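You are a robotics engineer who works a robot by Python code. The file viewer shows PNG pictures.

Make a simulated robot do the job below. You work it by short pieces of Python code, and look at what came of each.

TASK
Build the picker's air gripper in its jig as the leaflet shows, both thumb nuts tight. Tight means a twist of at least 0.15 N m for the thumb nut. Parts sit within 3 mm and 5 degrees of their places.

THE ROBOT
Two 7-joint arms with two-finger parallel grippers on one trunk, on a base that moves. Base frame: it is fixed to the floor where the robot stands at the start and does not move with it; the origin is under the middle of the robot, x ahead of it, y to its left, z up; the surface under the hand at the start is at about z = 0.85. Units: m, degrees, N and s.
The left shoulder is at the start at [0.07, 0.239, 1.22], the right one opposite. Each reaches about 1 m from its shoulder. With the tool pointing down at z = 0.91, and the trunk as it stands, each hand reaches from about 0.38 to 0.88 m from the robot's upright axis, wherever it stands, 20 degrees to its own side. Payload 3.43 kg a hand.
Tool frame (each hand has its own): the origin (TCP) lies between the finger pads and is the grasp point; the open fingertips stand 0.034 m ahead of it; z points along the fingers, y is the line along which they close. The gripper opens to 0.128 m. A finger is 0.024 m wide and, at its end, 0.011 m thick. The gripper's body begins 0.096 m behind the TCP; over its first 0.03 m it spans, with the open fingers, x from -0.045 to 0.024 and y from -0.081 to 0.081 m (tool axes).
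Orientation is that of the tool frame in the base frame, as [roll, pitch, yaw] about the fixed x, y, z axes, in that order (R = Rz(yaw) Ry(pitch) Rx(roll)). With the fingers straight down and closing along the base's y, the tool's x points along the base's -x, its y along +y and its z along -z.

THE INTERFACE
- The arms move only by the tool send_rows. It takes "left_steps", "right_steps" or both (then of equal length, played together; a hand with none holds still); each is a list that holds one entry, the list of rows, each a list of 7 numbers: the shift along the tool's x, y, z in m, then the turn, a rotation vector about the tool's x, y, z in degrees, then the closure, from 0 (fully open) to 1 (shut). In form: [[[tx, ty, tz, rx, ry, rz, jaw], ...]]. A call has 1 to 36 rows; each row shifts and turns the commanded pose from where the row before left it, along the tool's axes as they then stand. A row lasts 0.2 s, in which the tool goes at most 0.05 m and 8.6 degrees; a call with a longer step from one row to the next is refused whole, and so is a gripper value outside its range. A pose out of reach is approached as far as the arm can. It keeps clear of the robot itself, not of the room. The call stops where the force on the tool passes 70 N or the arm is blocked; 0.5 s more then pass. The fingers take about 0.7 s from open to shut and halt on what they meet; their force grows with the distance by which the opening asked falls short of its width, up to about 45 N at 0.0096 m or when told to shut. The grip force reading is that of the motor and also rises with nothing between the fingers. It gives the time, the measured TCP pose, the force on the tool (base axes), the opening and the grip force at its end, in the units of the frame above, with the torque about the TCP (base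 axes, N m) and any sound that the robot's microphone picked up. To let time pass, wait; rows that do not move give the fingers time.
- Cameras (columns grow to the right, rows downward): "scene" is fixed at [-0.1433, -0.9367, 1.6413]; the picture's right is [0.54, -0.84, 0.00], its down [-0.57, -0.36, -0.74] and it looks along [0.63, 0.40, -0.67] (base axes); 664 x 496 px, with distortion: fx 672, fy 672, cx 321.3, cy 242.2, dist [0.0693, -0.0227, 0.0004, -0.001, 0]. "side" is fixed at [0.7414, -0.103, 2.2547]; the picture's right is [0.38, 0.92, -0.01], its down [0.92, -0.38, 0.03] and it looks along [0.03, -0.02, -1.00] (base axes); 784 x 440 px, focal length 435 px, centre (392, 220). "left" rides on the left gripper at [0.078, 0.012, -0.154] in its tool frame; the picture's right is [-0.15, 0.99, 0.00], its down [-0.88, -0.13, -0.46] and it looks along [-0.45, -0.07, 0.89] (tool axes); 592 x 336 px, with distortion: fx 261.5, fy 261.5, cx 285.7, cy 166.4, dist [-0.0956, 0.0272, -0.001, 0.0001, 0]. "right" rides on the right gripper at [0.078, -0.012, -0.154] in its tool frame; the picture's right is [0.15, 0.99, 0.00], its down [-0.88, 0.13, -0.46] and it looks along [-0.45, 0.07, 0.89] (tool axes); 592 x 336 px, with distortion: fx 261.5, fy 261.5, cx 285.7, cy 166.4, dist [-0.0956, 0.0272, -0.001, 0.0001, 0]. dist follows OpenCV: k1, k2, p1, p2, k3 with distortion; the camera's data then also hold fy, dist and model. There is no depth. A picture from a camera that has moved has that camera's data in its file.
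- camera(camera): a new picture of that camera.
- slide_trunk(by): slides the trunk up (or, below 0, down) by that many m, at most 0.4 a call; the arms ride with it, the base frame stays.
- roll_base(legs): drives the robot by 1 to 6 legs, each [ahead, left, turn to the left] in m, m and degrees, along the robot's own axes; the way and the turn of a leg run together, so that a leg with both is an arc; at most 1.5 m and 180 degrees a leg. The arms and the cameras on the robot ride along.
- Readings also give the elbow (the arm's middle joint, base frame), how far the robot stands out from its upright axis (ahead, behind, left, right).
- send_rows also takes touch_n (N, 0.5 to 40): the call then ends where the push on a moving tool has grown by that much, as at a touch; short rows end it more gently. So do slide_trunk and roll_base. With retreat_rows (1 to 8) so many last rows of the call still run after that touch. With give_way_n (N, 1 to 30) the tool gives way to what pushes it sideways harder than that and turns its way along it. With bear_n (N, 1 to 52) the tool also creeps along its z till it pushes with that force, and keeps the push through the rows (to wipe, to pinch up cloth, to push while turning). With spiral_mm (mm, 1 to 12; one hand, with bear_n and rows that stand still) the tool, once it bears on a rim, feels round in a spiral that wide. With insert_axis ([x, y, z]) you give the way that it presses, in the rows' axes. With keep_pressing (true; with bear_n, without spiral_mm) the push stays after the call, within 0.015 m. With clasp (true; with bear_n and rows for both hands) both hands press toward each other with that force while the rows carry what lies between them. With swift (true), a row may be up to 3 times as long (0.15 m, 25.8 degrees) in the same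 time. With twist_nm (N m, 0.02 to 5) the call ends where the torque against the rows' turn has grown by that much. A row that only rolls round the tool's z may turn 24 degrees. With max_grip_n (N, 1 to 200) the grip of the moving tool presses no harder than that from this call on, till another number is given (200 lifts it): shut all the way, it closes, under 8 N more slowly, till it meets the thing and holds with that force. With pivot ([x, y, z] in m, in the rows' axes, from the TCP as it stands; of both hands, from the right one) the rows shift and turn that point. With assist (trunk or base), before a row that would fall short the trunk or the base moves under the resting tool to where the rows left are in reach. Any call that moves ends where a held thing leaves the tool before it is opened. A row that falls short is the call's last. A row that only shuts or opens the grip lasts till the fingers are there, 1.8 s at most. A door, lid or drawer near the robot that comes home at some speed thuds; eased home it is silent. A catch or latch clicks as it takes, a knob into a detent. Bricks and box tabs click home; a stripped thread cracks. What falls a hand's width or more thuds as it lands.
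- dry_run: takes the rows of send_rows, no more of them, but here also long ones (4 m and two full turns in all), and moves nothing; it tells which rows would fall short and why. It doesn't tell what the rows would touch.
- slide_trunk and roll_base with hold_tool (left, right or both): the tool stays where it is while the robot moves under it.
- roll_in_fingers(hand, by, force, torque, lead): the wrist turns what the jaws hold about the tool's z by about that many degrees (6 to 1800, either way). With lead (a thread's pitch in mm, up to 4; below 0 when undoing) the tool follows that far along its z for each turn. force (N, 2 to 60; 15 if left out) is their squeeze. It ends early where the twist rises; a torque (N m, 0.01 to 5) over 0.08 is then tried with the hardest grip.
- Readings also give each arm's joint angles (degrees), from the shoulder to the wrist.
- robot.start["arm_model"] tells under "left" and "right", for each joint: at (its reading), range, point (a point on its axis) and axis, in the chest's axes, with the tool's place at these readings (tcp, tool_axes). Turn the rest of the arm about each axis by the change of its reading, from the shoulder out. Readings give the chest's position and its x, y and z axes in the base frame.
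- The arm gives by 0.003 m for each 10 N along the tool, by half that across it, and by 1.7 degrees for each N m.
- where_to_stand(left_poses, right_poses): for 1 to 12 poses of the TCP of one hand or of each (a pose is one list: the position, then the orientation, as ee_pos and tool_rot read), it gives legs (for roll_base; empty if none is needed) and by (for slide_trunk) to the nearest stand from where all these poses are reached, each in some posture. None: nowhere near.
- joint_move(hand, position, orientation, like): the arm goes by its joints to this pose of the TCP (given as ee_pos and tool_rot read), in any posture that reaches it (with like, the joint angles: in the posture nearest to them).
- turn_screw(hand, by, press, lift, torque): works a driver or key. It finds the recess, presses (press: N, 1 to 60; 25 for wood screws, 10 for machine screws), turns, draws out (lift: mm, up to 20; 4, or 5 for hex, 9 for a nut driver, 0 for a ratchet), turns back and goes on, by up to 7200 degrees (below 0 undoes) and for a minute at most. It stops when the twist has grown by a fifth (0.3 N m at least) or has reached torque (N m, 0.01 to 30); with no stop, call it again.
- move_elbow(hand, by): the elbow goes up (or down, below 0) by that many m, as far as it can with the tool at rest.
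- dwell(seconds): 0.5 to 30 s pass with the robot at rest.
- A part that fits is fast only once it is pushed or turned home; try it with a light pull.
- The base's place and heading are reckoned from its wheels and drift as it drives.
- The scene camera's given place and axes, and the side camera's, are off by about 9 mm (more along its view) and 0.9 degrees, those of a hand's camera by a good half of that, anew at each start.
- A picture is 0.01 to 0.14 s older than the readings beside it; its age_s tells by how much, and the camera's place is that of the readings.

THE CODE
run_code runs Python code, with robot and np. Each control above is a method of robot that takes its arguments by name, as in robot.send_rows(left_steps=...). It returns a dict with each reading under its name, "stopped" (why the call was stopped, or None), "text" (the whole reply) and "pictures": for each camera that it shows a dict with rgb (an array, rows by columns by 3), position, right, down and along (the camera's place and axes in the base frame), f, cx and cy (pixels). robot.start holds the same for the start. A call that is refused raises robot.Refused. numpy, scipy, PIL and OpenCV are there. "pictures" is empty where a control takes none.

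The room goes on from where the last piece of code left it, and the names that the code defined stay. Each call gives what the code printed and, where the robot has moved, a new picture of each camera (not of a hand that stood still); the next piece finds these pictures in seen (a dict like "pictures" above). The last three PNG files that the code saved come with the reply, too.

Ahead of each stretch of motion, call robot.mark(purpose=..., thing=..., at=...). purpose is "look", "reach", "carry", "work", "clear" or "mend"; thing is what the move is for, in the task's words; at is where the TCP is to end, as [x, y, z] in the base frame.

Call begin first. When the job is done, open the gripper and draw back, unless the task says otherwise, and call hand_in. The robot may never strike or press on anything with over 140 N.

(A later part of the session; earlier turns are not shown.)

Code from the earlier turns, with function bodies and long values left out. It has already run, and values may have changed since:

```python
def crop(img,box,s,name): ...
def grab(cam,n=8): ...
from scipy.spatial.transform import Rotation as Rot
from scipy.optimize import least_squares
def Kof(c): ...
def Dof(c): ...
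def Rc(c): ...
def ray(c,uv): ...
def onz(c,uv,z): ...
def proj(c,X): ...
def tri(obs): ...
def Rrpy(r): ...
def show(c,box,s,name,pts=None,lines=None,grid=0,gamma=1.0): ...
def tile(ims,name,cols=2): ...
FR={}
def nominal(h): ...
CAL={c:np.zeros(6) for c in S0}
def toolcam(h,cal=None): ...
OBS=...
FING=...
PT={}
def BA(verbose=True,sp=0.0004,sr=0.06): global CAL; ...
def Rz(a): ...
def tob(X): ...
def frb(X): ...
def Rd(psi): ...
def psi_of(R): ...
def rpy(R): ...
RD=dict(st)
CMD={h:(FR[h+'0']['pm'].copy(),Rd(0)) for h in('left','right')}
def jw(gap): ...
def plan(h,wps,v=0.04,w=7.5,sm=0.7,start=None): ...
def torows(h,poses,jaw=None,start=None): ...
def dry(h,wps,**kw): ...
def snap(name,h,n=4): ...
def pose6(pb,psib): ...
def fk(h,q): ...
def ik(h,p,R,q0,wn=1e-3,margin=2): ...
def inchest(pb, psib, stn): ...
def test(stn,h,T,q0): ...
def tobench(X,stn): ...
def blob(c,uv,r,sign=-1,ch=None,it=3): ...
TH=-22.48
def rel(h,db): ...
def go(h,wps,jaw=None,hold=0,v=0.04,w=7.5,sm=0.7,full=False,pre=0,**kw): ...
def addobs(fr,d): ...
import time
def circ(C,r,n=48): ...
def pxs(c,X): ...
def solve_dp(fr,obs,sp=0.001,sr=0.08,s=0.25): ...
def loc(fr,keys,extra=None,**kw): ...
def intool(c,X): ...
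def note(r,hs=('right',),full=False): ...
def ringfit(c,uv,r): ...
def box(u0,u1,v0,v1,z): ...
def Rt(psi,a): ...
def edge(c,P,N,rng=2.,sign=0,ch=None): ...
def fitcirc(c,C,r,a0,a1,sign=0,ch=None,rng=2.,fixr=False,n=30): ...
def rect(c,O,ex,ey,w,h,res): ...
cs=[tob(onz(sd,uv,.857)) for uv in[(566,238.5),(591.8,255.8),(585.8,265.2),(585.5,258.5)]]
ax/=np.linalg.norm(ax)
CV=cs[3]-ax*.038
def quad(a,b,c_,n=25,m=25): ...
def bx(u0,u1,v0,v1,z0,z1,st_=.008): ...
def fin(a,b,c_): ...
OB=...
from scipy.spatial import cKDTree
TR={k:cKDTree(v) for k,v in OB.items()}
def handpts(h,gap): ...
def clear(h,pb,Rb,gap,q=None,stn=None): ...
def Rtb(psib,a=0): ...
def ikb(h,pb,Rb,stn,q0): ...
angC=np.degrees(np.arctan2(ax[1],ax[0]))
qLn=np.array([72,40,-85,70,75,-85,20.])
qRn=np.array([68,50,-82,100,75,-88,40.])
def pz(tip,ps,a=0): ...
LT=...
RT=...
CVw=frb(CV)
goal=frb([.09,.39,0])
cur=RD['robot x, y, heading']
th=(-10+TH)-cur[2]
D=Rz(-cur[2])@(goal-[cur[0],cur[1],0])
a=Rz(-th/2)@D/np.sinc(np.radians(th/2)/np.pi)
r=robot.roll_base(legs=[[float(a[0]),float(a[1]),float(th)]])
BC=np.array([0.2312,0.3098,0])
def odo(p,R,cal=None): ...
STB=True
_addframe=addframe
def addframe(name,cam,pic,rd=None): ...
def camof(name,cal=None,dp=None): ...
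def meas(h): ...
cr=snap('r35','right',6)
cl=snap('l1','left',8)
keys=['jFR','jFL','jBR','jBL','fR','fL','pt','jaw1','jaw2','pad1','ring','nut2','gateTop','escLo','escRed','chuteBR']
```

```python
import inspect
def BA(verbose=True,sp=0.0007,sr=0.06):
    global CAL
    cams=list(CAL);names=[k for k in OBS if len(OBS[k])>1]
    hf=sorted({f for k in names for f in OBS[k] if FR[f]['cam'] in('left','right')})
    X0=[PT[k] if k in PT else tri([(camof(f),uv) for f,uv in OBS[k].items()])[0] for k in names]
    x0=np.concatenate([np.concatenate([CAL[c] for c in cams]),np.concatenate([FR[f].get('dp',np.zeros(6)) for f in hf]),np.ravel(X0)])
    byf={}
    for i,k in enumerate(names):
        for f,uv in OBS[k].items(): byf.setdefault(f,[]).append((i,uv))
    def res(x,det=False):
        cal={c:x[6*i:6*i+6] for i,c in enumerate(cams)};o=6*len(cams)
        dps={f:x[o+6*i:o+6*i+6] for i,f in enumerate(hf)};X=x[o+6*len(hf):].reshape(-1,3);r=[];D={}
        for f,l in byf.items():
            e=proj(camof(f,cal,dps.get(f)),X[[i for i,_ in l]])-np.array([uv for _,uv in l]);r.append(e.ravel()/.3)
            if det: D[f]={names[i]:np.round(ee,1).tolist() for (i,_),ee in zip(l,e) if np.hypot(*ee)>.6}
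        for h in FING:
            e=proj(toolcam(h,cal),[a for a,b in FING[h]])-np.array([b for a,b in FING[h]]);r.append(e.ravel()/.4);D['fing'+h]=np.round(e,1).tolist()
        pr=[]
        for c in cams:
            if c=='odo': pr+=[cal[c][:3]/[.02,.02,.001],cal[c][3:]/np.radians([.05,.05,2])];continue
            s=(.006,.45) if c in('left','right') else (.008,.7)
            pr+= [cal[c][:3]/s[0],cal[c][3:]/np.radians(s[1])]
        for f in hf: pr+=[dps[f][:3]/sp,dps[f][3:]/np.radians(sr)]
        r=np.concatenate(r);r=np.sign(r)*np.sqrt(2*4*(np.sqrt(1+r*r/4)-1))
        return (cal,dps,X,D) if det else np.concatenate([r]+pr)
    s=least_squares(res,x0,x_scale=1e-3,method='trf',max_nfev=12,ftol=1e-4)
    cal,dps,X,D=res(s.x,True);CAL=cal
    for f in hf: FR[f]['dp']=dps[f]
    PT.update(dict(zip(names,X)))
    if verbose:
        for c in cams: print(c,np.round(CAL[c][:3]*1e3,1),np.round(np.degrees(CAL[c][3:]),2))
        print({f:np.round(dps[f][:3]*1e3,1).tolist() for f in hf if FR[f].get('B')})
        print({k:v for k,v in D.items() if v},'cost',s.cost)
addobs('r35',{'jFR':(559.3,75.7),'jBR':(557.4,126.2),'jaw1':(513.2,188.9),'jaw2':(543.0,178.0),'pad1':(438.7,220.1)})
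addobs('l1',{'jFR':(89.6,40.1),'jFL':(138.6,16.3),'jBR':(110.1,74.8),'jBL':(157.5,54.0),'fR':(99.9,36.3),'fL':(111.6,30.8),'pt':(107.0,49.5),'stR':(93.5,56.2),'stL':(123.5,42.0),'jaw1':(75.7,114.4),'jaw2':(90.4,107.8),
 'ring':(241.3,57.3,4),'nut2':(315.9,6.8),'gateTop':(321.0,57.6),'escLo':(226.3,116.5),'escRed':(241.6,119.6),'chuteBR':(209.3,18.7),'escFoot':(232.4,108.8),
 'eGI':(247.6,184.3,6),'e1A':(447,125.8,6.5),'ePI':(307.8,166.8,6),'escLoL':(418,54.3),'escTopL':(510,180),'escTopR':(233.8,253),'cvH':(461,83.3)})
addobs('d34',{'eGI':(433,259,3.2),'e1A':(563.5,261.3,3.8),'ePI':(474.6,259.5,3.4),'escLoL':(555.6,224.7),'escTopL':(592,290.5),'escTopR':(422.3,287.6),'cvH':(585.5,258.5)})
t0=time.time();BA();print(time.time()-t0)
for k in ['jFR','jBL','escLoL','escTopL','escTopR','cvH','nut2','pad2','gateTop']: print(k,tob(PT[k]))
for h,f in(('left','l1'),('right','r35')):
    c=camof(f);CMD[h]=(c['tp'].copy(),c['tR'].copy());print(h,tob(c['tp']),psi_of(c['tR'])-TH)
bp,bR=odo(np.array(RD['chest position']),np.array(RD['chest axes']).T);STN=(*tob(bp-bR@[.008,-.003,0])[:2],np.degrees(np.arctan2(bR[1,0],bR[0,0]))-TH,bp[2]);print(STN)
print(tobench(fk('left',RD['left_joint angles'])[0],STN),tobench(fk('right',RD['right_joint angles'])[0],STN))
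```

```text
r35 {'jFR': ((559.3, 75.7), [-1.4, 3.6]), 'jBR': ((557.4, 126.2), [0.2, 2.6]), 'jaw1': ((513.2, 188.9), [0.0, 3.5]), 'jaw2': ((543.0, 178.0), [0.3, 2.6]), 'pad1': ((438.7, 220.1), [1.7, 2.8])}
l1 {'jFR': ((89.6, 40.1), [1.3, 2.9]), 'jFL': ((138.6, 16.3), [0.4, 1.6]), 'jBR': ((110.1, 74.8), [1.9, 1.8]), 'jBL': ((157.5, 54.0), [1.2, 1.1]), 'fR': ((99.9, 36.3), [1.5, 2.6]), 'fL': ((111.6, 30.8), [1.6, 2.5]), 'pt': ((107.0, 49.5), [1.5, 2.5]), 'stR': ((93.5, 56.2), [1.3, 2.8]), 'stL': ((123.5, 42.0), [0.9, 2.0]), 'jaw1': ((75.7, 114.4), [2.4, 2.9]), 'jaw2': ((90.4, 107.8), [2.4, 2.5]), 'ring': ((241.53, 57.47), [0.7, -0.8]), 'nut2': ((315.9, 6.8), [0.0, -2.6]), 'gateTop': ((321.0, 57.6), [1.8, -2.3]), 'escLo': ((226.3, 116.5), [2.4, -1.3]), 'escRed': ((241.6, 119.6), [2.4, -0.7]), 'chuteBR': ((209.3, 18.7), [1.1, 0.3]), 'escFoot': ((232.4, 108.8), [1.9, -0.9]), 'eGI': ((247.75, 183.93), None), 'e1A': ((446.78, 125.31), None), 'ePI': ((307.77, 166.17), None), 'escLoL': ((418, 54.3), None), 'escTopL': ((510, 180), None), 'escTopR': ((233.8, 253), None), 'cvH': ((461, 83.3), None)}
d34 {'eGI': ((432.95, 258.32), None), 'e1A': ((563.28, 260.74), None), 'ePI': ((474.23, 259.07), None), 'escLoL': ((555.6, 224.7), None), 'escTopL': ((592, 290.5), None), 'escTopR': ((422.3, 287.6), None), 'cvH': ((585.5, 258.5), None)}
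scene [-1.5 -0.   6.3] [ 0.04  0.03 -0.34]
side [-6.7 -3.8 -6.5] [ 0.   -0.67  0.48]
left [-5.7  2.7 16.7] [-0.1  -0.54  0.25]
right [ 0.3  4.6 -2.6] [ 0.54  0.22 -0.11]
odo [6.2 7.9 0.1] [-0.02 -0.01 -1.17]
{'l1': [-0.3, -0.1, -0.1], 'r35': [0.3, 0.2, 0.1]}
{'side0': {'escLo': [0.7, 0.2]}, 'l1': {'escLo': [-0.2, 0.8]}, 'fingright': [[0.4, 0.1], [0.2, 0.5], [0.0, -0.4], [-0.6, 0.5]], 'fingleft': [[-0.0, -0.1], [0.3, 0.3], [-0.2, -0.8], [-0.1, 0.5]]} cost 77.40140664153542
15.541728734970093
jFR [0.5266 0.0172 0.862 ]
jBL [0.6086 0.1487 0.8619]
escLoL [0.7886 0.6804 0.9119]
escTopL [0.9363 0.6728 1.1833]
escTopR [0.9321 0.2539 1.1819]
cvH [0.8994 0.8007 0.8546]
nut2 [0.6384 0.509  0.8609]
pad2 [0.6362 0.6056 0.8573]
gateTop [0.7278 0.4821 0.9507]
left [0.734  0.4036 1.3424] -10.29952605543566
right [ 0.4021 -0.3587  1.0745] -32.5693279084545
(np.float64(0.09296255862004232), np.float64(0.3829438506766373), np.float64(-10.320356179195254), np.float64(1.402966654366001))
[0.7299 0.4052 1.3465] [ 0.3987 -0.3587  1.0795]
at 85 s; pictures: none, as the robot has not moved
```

```python
OB['esc']=np.r_[quad([.784,.253,.915],[.784,.679,.915],[.936,.253,1.184],80,60),fin([.95,.6,.85],[.79,.6,.85],[.91,.6,1.14])];TR['esc']=cKDTree(OB['esc'])
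def sim(h,wps,gap,every=2,**kw):
    q=np.array(RD[h+'_joint angles']);P=plan(h,wps,**kw)
    for i,(p,R) in enumerate(P):
        Rb=Rz(-TH)@R;q,e=ikb(h,tob(p),Rb,STN,q)
        if i%every==0 or i==len(P)-1: print(i,np.round(tob(p),3),'e%.0f'%e,clear(h,tob(p),Rb,gap,q,STN))
CV=tob(PT['cvH'])-ax*.038;print(CV)
psC=angC-90+TH
wps=[(frb([.76,.72,1.22]),TH-25),(frb([.85,.80,1.08]),psC),(frb([CV[0]-.003,CV[1]+.012,.955]),psC,.025)]
sim('left',wps,.12);r=dry('left',wps+[(frb([CV[0],CV[1],.886]),psC)])
```

```text
[0.8786 0.769  0.8546]
0 [0.735 0.416 1.338] e0  | arm  q [  94.   28.  -69.   91.   94. -113.   64.] elbow [0.62 0.71 1.44]
2 [0.74  0.482 1.312] e0  | arm  q [  91.   36.  -68.   96.   93. -112.   56.] elbow [0.61 0.76 1.42]
4 [0.747 0.557 1.283] e0  | arm  q [  87.   45.  -68.   98.   91. -110.   46.] elbow [0.58 0.82 1.4 ]
6 [0.753 0.631 1.254] e0  | arm  q [  84.   53.  -68.   99.   89. -108.   34.] elbow [0.54 0.87 1.39]
8 [0.761 0.704 1.223] e0  | arm  q [  81.   60.  -69.   96.   87. -104.   21.] elbow [0.51 0.91 1.38]
10 [0.792 0.748 1.17 ] e0  | arm  q [ 77.  61. -71.  87.  83. -98.   7.] elbow [0.5  0.91 1.36]
12 [0.831 0.783 1.109] e0 esc 71 wall 79 | arm wall 91 q [ 74.  58. -72.  74.  81. -91.  -6.] elbow [0.51 0.9  1.34]
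14 [0.855 0.796 1.055] e0 esc 53 valve 82 wall 54 | arm wall 67 q [ 71.  54. -73.  64.  79. -86. -14.] elbow [0.53 0.88 1.32]
16 [0.865 0.789 1.006] e0 esc 38 valve 62 wall 44 | arm esc 99 wall 56 q [ 68.  50. -74.  58.  79. -81. -16.] elbow [0.54 0.86 1.3 ]
18 [0.874 0.782 0.963] e0 esc 31 valve 65 wall 35 | arm esc 77 wall 48 q [ 65.  46. -74.  51.  78. -78. -19.] elbow [0.55 0.83 1.28]
19 [0.876 0.781 0.955] e0 esc 30 valve 66 wall 34 | arm esc 73 wall 46 q [ 65.  45. -74.  49.  78. -77. -20.] elbow [0.55 0.83 1.27]
22 rows
every row is in reach
at 85 s; pictures: scene, side
```

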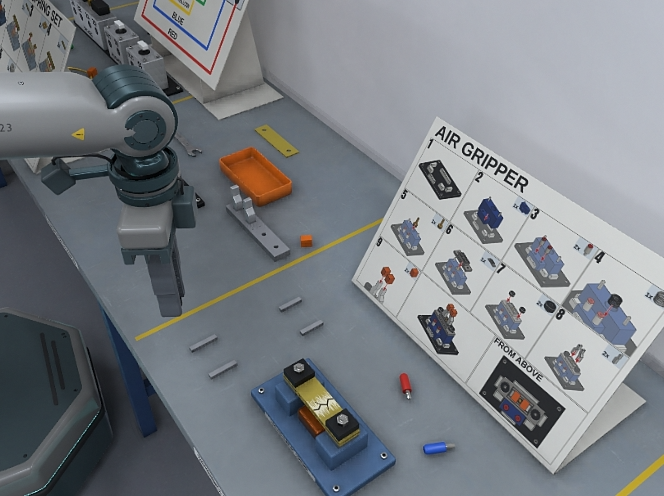

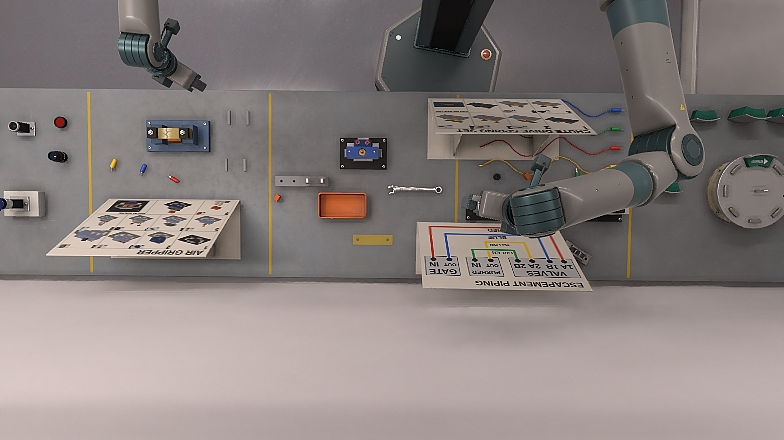

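```python
robot.mark(purpose='reach',thing='cover',at=frb([CV[0],CV[1],.886]).tolist())
wps=[(frb([.76,.72,1.22]),TH-25),(frb([.845,.805,1.08]),psC,.035),(frb([CV[0]-.006,CV[1]+.014,.955]),psC,.02)]
go('left',wps,jaw=jw(0.118),full=True)
c=snap('l2','left',8)
show(c,(180,40,400,200),7,'a.png',grid=10,gamma=.7,pts=proj(c,[PT['cvH'],frb(CV)]))
```

```text
time: 90.6
left_ee_pos: [1.1001, 0.4017, 0.9556]
left_tool_rot: [179.9, 0.0, 125.4]
left_force: [-0.4, -0.1, -0.4]
left_ft_torque: [0.0, 0.01, 0.0]
left_finger_gap: 0.118
left_gripper_force: 0.1
left_joint angles: [70.5, 47.3, -88.4, 52.2, 87.2, -71.6, -17.7]
left_elbow: [0.8189, 0.5692, 1.3025]
right_ee_pos: [0.245, -0.4923, 1.0749]
right_tool_rot: [180.0, -0.3, 126.1]
right_force: [-0.6, 0.6, -0.3]
right_ft_torque: [0.01, 0.02, 0.0]
right_finger_gap: 0.0203
right_gripper_force: 26.8
right_joint angles: [63.7, 90.0, -78.0, 94.6, 88.9, -75.8, 27.0]
right_elbow: [-0.0342, -0.3125, 1.3965]
left joints allow a turn about the tool's z of: [150.0, -190.0]
trunk travel left (down, up): [-0.883, 0.057]
robot x, y, heading: [0.2311, 0.3098, -31.8]
stands out: [0.74, 0.299, 0.611, 0.744]
chest position: [0.2325, 0.3043, 1.404]
chest axes: [[0.8515, -0.5244, -0.0034], [0.5244, 0.8515, 0.0007], [0.0025, -0.0024, 1.0]]
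left t 90.6 p [1.1078 0.3922 0.9558] b [0.8737 0.786  0.9558] psi -55.77 err mm [2.2 2.4 0.8] rot [ 0.03 -0.09 -0.02] F [-0.4, -0.1, -0.4] T [0.0, 0.01, 0.0] gap 0.118 gf 0.1
l2 cam-vs-reading mm [-1.9  0.1  1. ] [ 0.01 -0.14  0.07]
at 91 s; pictures: scene, left, side, a.png
```

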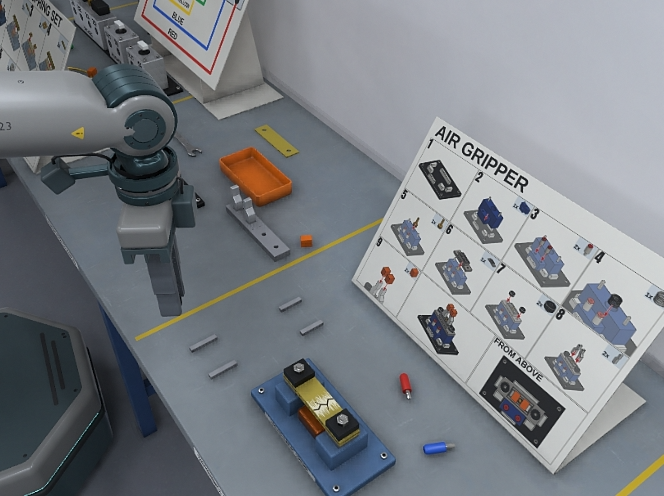

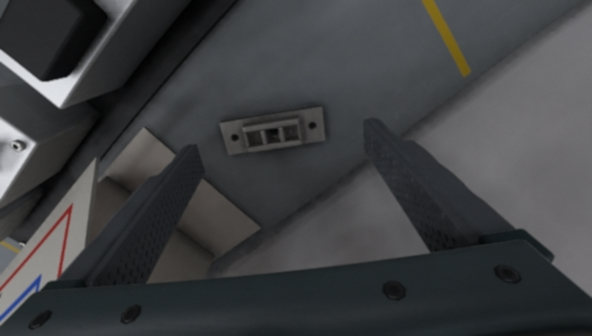

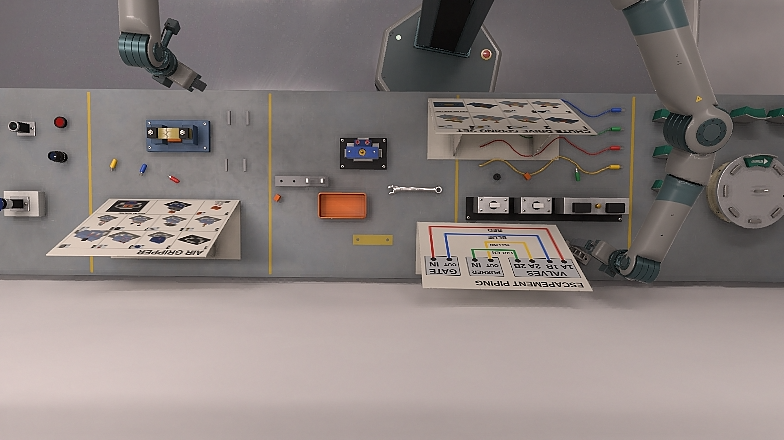

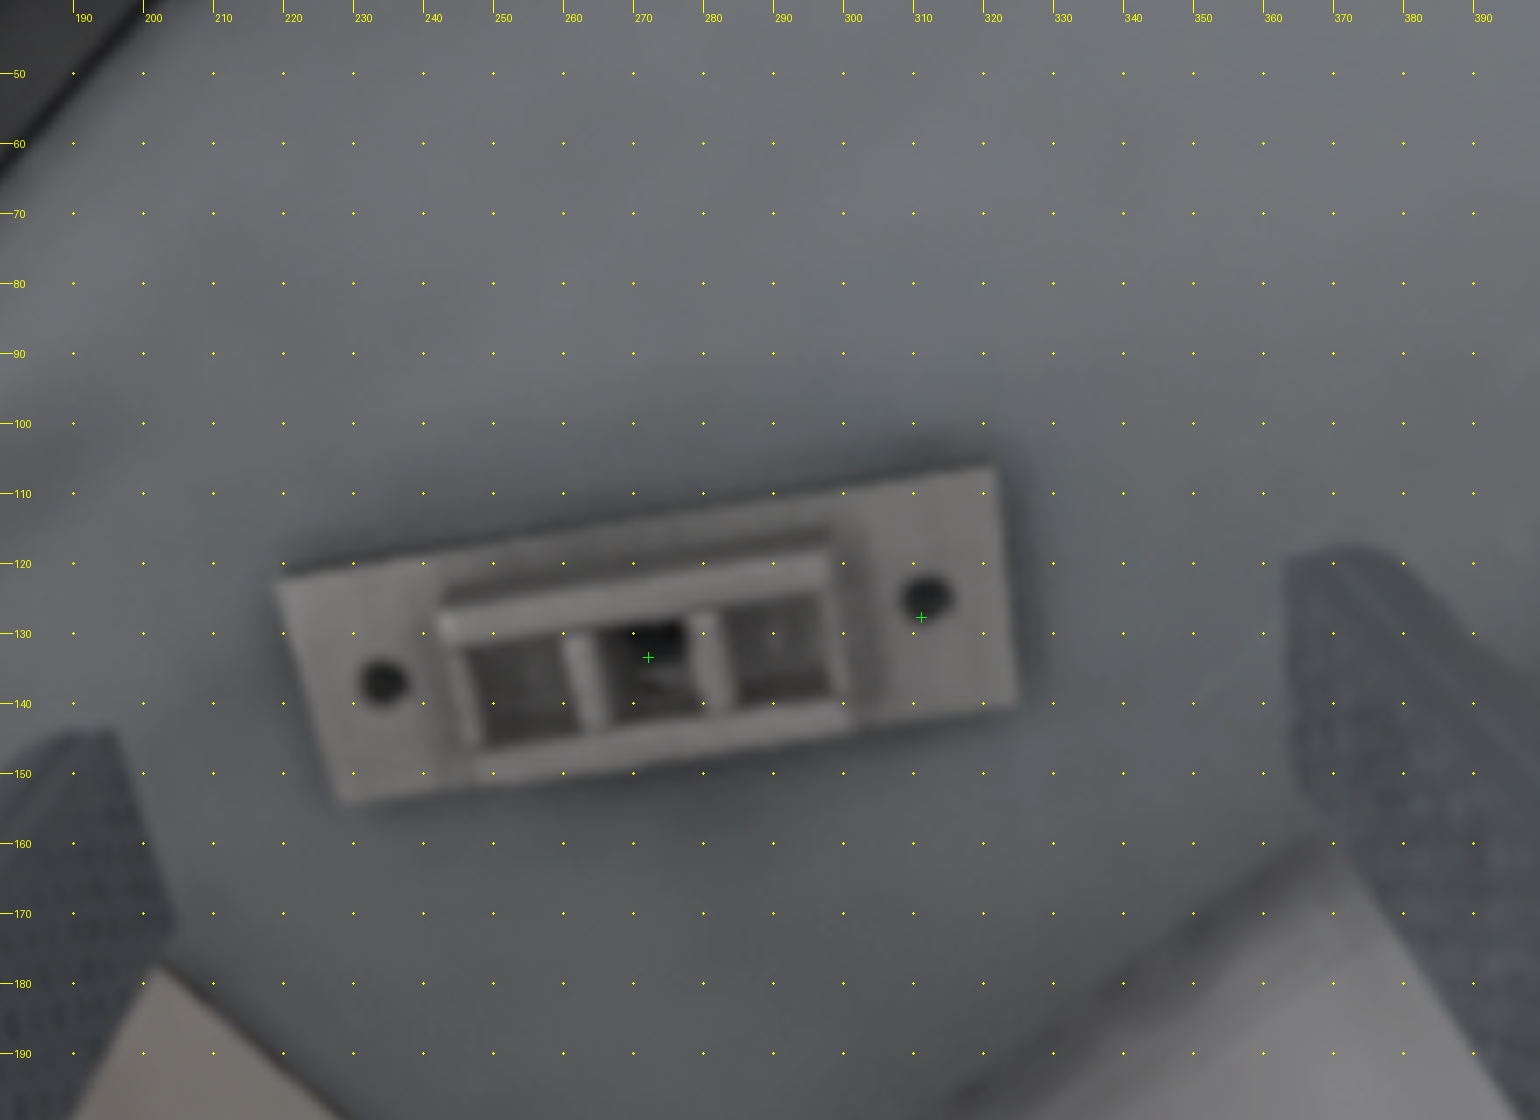

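```python
addobs('l2',{'cvH':(312,125,7),'cvH2':(234.5,137.1,7)})
for z in(.855,.857):
    H=[tob(onz(c,OBS[k]['l2'],z)) for k in('cvH','cvH2')];K=[tob(onz(c,uv,z)) for uv in[(218.7,122.3),(321.5,105.7),(325.4,140.5),(228,154.7)]]
    d=H[0]-H[1];print(z,np.mean(H,0),np.linalg.norm(d),np.degrees(np.arctan2(d[1],d[0])),np.mean(K,0),[np.linalg.norm(K[i]-K[i-1]) for i in range(4)],[np.degrees(np.arctan2(e[1],e[0])) for e in(K[1]-K[0],K[2]-K[3])])
CV=np.mean(H,0);angC=np.degrees(np.arctan2(d[1],d[0]));psC=angC-90+TH
dd=frb(CV)-c['tp'];P=CMD['left'][0]+dd*[1,1,0];P[2]=CMD['left'][0][2]+.905-c['tp'][2]
print([clear('left',tob(P)*[1,1,0]+[0,0,z],Rd(psC-TH),.118) for z in(.93,.905,.886)])
go('left',[(P+[0,0,.012],psC,.015),(P,psC,.008)],sm=.5)
c=snap('l3','left',8);tl=toolcam('left')
H=[onz(c,blob(c,proj(c,frb(h))[0],8),.857) for h in H];print([intool(c,h) for h in H]);H=[tob(h) for h in H]
show(c,(180,70,400,200),7,'a.png',grid=10,gamma=.6)
```

```text
l2 {'cvH': ((311.81, 125.06), [0.5, -2.7]), 'cvH2': ((234.47, 137.11), None)}
0.855 [0.877 0.771 0.855] 0.07587189128911118 57.20469455222734 [0.8772 0.7709 0.855 ] [np.float64(0.0345399335059303), np.float64(0.09814141178810153), np.float64(0.03510746958536807), np.float64(0.09843172051891272)] [np.float64(57.231873296312486), np.float64(56.90242756326844)]
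0.857 [0.8765 0.7716 0.857 ] 0.07523554632368115 57.204694552227416 [0.8767 0.7715 0.857 ] [np.float64(0.03425024370883487), np.float64(0.09731829017836616), np.float64(0.0348130198077225), np.float64(0.097606164061487)] [np.float64(57.23187329631258), np.float64(56.90242756326843)]
['esc 18 valve 68 wall 33', 'esc 18 valve 68 wall 33', 'esc 21 valve 68 wall 33']
left t 92.2 p [1.1052 0.378  0.9055] b [0.8767 0.7719 0.9055] psi -55.17 err mm [1.5 2.6 1.7] rot [0.06 0.05 0.1 ] F [0.8, 0.2, -0.1] T [-0.03, 0.03, 0.01] gap 0.118 gf 0.0
l3 cam-vs-reading mm [-0.8  0.5 -1. ] [ 0.04 -0.04 -0.01]
[array([-0.0007,  0.0382,  0.048 ]), array([-0.0006, -0.0369,  0.048 ])]
at 92 s; pictures: scene, left, side, a.png
```

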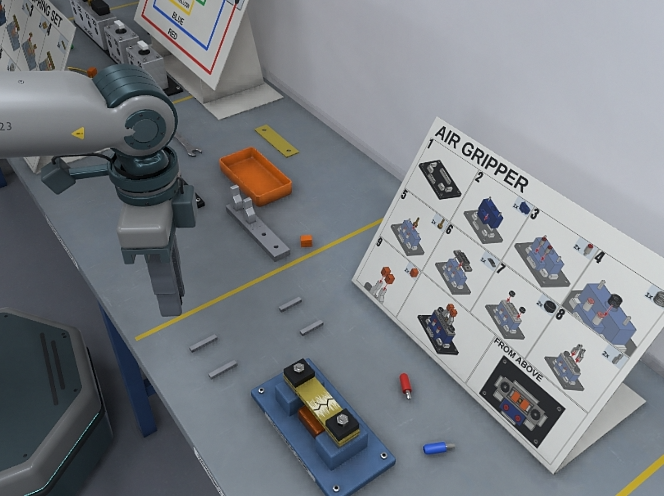

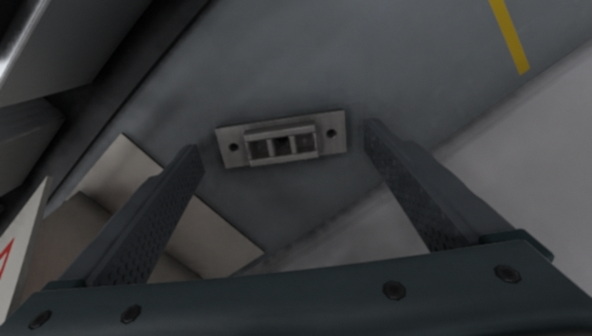

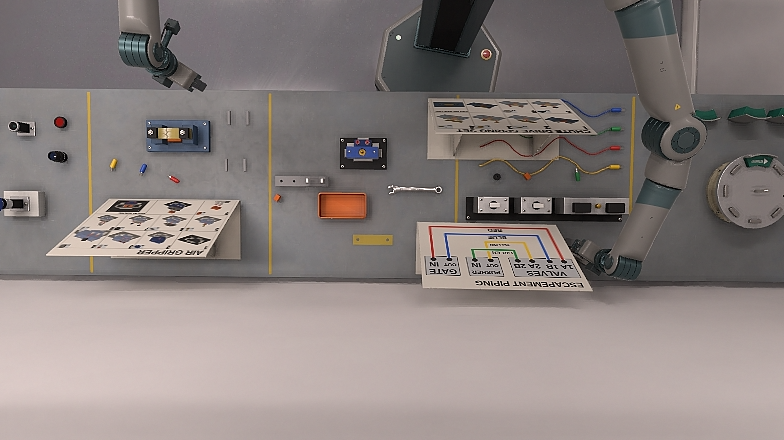

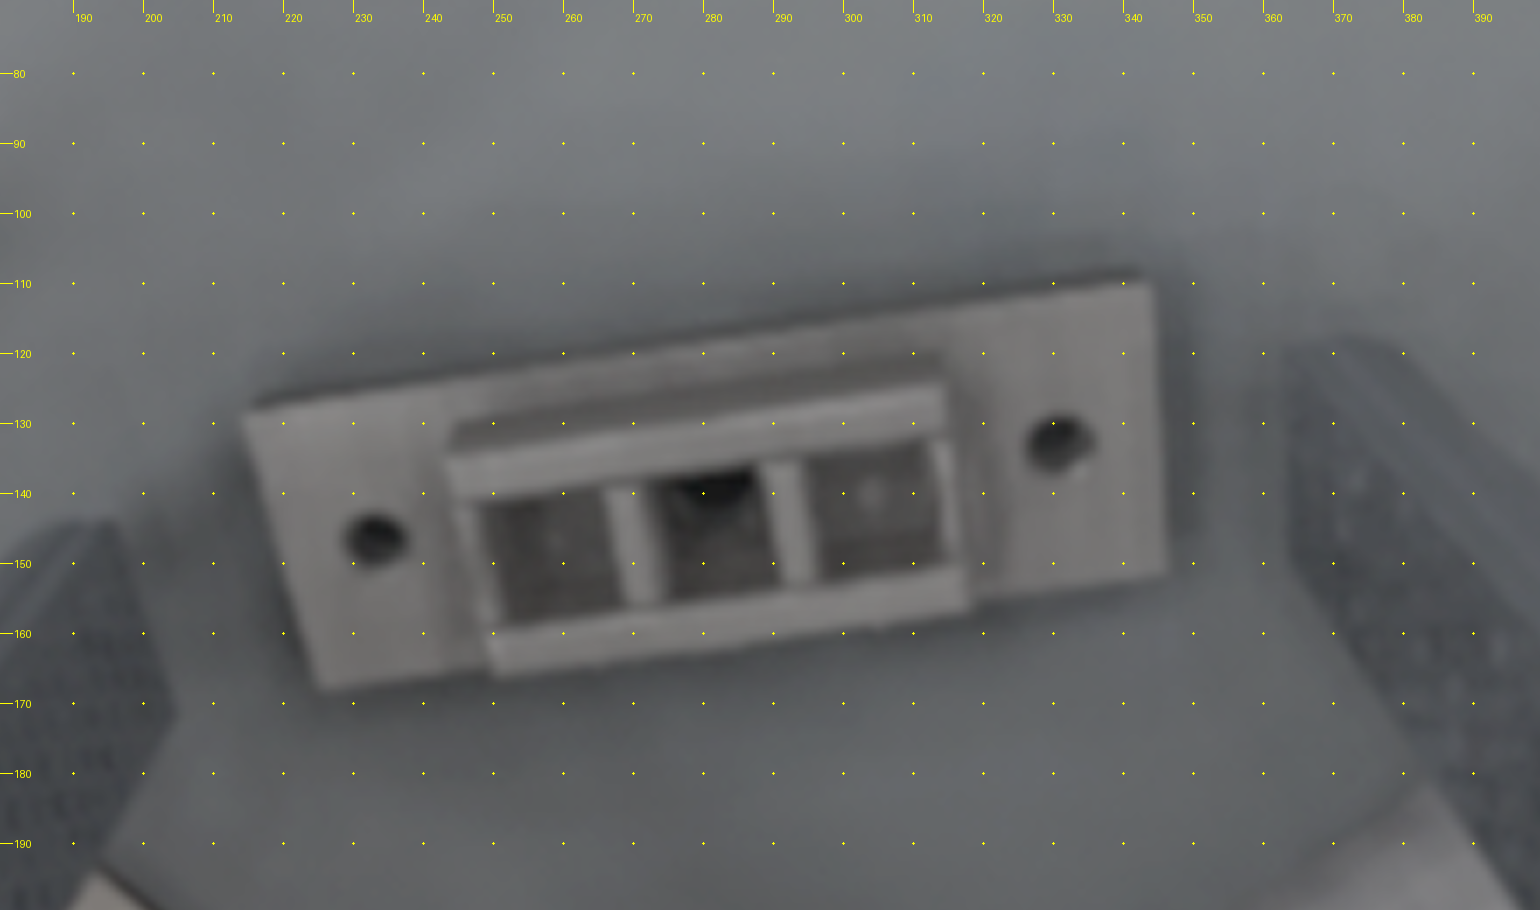

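```python
d=c['tR']@np.array([-.0004,.0006,0]);d[2]=.8853-c['tp'][2]
r=go('left',[(CMD['left'][0]+d,psC)],v=.005,sm=.4,touch_n=3)
if r['stopped']: go('left',[(rel('left',[0,0,.0007]),psC)],sm=0,jaw=1.0,hold=1)
else: go('left',[],jaw=1.0,hold=1)
c=snap('l4','left',8)
print(c['tp'])
show(c,(180,90,400,200),7,'a.png',grid=10,gamma=.6)
```

```text
left t 93.6 p [1.1056 0.3785 0.8837] b [0.8768 0.7724 0.8837] psi -55.17 err mm [ 1.1  3.1 -0.4] rot [0.06 0.05 0.1 ] F [0.0, -0.5, 0.6] T [0.01, -0.01, -0.01] gap 0.118 gf 0.1
left t 94.5 p [1.1052 0.3764 0.886 ] b [0.8773 0.7704 0.886 ] psi -55.17 err mm [0.8 1.  1.9] rot [0.14 0.11 0.1 ] F [-0.8, 0.6, -0.3] T [0.03, -0.06, 0.02] gap 0.0975 gf 44.6
l4 cam-vs-reading mm [ 1.7  1.  -0.6] [-0.07 -0.08 -0.02]
[1.1061 0.3769 0.8856]
at 95 s; pictures: scene, left, side, a.png
```

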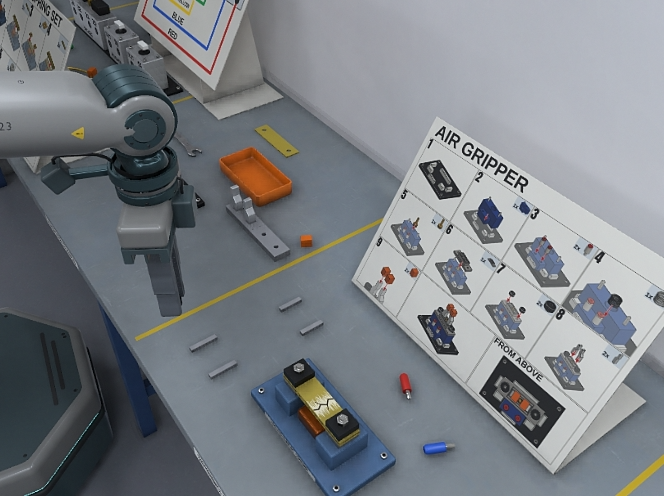

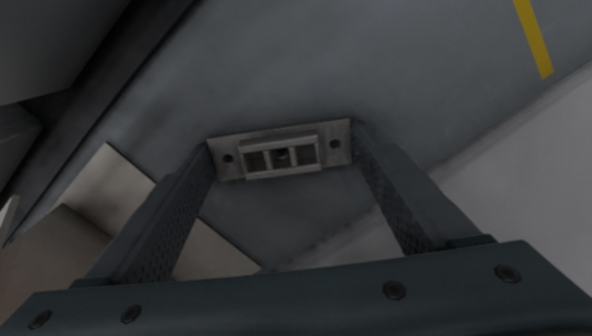

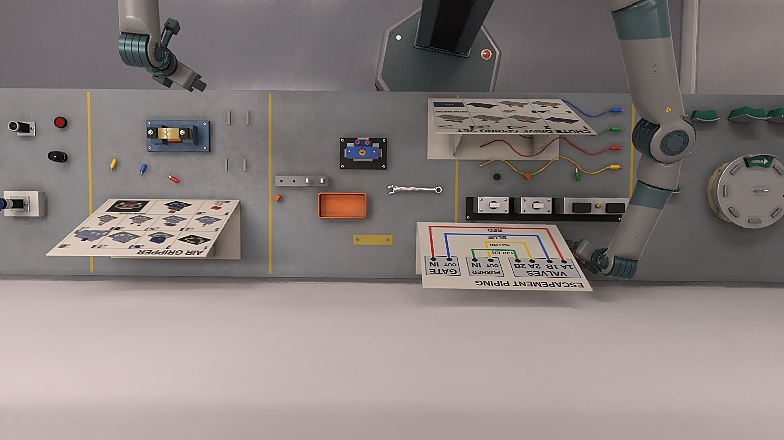

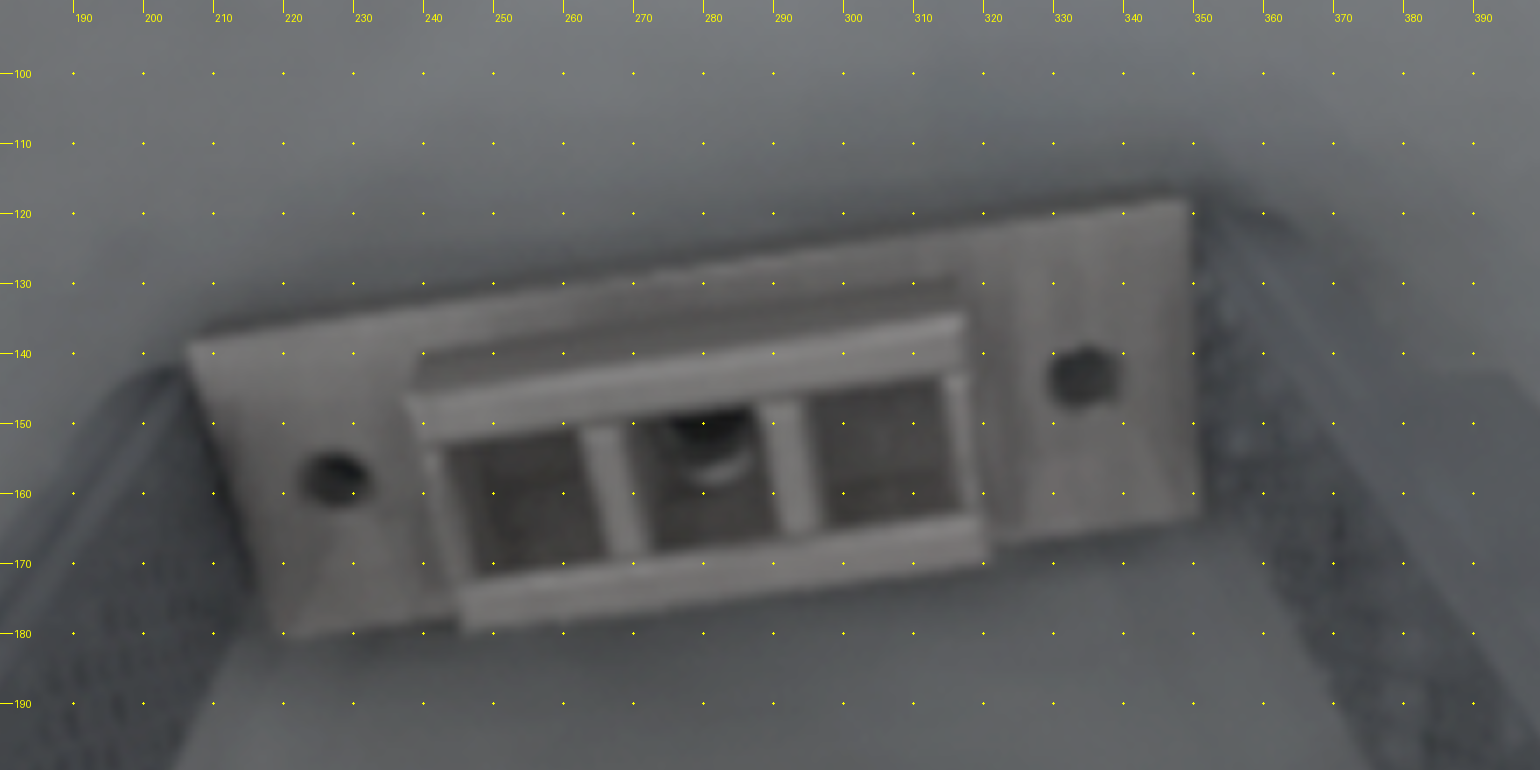

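```python
tl=toolcam('left')
hA=blob(c,(227.6,158),8.5);hB=blob(c,(334.4,143.4),8.5);print(hA,hB)
s=least_squares(lambda z:[np.linalg.norm(onz(tl,hA,z[0])-onz(tl,hB,z[0]))-.0755],[.03]);zp=s.x[0];print('plate top in tool',zp,onz(tl,hA,zp),onz(tl,hB,zp))
K=np.array([onz(tl,uv,zp) for uv in[(206.2,138.6),(349.6,117.6),(351.2,163.5),(219.3,181)]]);print(K,K.mean(0))
print('guide foot',[onz(tl,uv,zp) for uv in[(239.3,140.2),(316,129)]])
for h in(.007,.008,.009,.01,.011):
    G=np.array([onz(tl,uv,zp-h) for uv in[(237.4,146.2),(317.6,134.4),(321,169.8),(245.5,180)]]);print(h,G[:,:2].ravel(),G.mean(0))
for h in (.009,):
    print('pocket',np.array([onz(tl,uv,zp-h) for uv in[(243,153),(262.3,150.5),(266.6,170),(247.3,172.6),(294.2,146.6),(314.2,143.5),(316.8,163),(297.3,165.7)]]))
wps=[(frb([.872,.783,.95]),psC,.02),(frb([.845,.805,1.05]),psC,.03),(frb([.72,.76,1.16]),psC+10),(frb([.66,.45,1.17]),TH-10),(frb([.64,.16,1.13]),TH),(frb([.5679,.0825,1.03]),TH),(frb([.5679,.0825,.975]),TH,.02)]
sim('left',wps,.0975,every=2)
```

```text
(227.42, 158.17) (334.34, 143.5)
plate top in tool 0.028632452957681544 [-0.0009 -0.0378  0.0286] [-0.0012  0.0377  0.0286]
[[ 0.0158 -0.0485  0.0286]
 [ 0.0157  0.049   0.0286]
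 [-0.0185  0.0487  0.0286]
 [-0.0183 -0.0486  0.0286]] [-0.0013  0.0001  0.0286]
guide foot [array([ 0.0111, -0.0263,  0.0286]), array([0.0111, 0.0262, 0.0286])]
0.007 [ 0.0097 -0.0268  0.0099  0.0264 -0.0164  0.0263 -0.0165 -0.0272] [-0.0033 -0.0003  0.0216]
0.008 [ 0.0101 -0.0265  0.0103  0.0263 -0.0159  0.0262 -0.0159 -0.027 ] [-0.0029 -0.0002  0.0206]
0.009 [ 0.0105 -0.0263  0.0107  0.0263 -0.0153  0.0261 -0.0154 -0.0267] [-0.0024 -0.0001  0.0196]
0.01 [ 0.0109 -0.026   0.0111  0.0262 -0.0147  0.026  -0.0148 -0.0264] [-0.0019 -0.0001  0.0186]
0.011 [ 0.0113 -0.0257  0.0114  0.0261 -0.0142  0.026  -0.0142 -0.0262] [-0.0014  0.      0.0176]
pocket [[ 0.0051 -0.0237  0.0196]
 [ 0.005  -0.0108  0.0196]
 [-0.0098 -0.0106  0.0196]
 [-0.0098 -0.0241  0.0196]
 [ 0.0045  0.0103  0.0196]
 [ 0.0047  0.0235  0.0196]
 [-0.0097  0.0238  0.0196]
 [-0.0097  0.0105  0.0196]]
0 [0.877 0.77  0.89 ] e0 esc 28 valve 73 wall 33 | arm chute 102 esc 51 wall 45 q [ 65.  40. -86.  39.  87. -67. -23.] elbow [0.57 0.79 1.26]
2 [0.874 0.778 0.924] e0 esc 33 valve 71 wall 35 | arm esc 64 wall 48 q [ 67.  44. -87.  46.  87. -70. -20.] elbow [0.56 0.82 1.28]
4 [0.867 0.787 0.969] e0 esc 45 valve 65 wall 43 | arm esc 86 wall 55 q [ 71.  49. -87.  54.  86. -73. -17.] elbow [0.55 0.85 1.3 ]
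6 [0.851 0.799 1.025] e0 esc 60 valve 63 wall 58 | arm wall 70 q [ 75.  54. -87.  63.  86. -78. -13.] elbow [0.53 0.88 1.33]
8 [0.813 0.793 1.078] e0 esc 79 | arm wall 109 q [ 78.  61. -86.  77.  86. -83.  -3.] elbow [0.5  0.91 1.36]
10 [0.756 0.773 1.128] e0  | arm  q [ 82.  67. -85.  94.  87. -88.  11.] elbow [0.47 0.95 1.38]
12 [0.715 0.729 1.16 ] e0  | arm  q [ 84.  69. -84. 105.  88. -92.  25.] elbow [0.46 0.95 1.39]
14 [0.699 0.653 1.163] e0  | arm  q [ 84.  63. -84. 111.  88. -93.  40.] elbow [0.5  0.92 1.39]
16 [0.684 0.575 1.166] e0  | arm  q [ 85.  55. -84. 114.  88. -93.  54.] elbow [0.54 0.88 1.38]
18 [0.669 0.497 1.168] e0  | arm  q [ 85.  45. -84. 115.  88. -94.  68.] elbow [0.58 0.82 1.38]
20 [0.658 0.42  1.165] e0  | arm  q [ 85.  35. -85. 112.  88. -94.  78.] elbow [0.61 0.75 1.38]
22 [0.652 0.341 1.155] e0 chute 88 | arm  q [ 85.  25. -86. 106.  86. -94.  85.] elbow [0.63 0.68 1.37]
24 [0.647 0.263 1.144] e0  | arm  q [ 84.  14. -86.  98.  85. -93.  90.] elbow [0.64 0.6  1.37]
26 [0.64  0.186 1.132] e0  | arm  q [ 84.   4. -87.  87.  84. -92.  92.] elbow [0.63 0.52 1.36]
28 [0.613 0.131 1.093] e0  | arm  q [ 81.  -4. -90.  81.  81. -90.  95.] elbow [0.61 0.47 1.34]
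30 [0.577 0.092 1.039] e0  | arm  q [ 76. -10. -93.  77.  77. -86.  97.] elbow [0.59 0.43 1.3 ]
32 [0.568 0.083 0.997] e0  | arm chute 96 q [ 73. -11. -95.  73.  75. -84.  97.] elbow [0.57 0.42 1.28]
34 [0.568 0.082 0.975] e0  | arm chute 80 q [ 71. -12. -97.  71.  73. -82.  96.] elbow [0.57 0.42 1.27]
at 95 s; pictures: none, as the robot has not moved
```

```python
SM=(PT['stR']+PT['stL'])/2
robot.mark(purpose='carry',thing='cover',at=[float(SM[0]),float(SM[1]),0.937])
wps=[(frb([.872,.783,.95]),psC,.02),(frb([.845,.805,1.05]),psC,.03),(frb([.72,.76,1.16]),psC+10),(frb([.66,.45,1.17]),TH-10,.045),(frb([.64,.16,1.13]),TH,.045),(frb([.566,.0815,1.03]),TH),(frb([.566,.0815,.972]),TH,.02)]
print(len(plan('left',wps)))
go('left',wps,full=True)
c=snap('l5','left',8)
show(c,(170,40,410,220),7,'a.png',grid=10,gamma=.6,pts=proj(c,[PT[k] for k in ['jFR','jFL','jBR','jBL','fR','fL','pt','stR','stL']]))
```

```text
33
time: 101.9
left_ee_pos: [0.5565, -0.1394, 0.9712]
left_tool_rot: [-179.9, -0.1, 158.7]
left_force: [0.0, -0.9, -2.2]
left_ft_torque: [-0.01, 0.0, 0.03]
left_finger_gap: 0.0975
left_gripper_force: 45.1
left_joint angles: [71.8, -11.4, -97.6, 73.4, 73.7, -81.2, 97.5]
left_elbow: [0.6859, 0.1719, 1.2696]
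right_ee_pos: [0.2449, -0.4927, 1.0746]
right_tool_rot: [179.9, -0.2, 126.0]
right_force: [-0.3, 0.6, 0.0]
right_ft_torque: [-0.02, -0.01, 0.03]
right_finger_gap: 0.0203
right_gripper_force: 26.5
right_joint angles: [66.8, 90.1, -80.7, 95.2, 88.7, -76.1, 27.5]
right_elbow: [-0.0343, -0.3136, 1.3992]
left joints allow a turn about the tool's z of: [270.0, -80.0]
trunk travel left (down, up): [-0.883, 0.057]
robot x, y, heading: [0.2311, 0.3098, -31.8]
stands out: [0.568, 0.299, 0.305, 0.747]
chest position: [0.2307, 0.3009, 1.4029]
chest axes: [[0.8515, -0.5243, -0.0035], [0.5244, 0.8515, 0.0033], [0.0013, -0.0046, 1.0]]
left t 101.9 p [ 0.5533 -0.1377  0.9715] b [0.5639 0.0843 0.9715] psi -22.47 err mm [-0.9  3.4 -0.5] rot [-0.08  0.12  0.01] F [0.0, -0.9, -2.2] T [-0.01, 0.0, 0.03] gap 0.0975 gf 45.1
l5 cam-vs-reading mm [-0.9 -0.5  1.4] [ 0.21 -0.13  0.06]
at 102 s; pictures: scene, left, side, a.png
```

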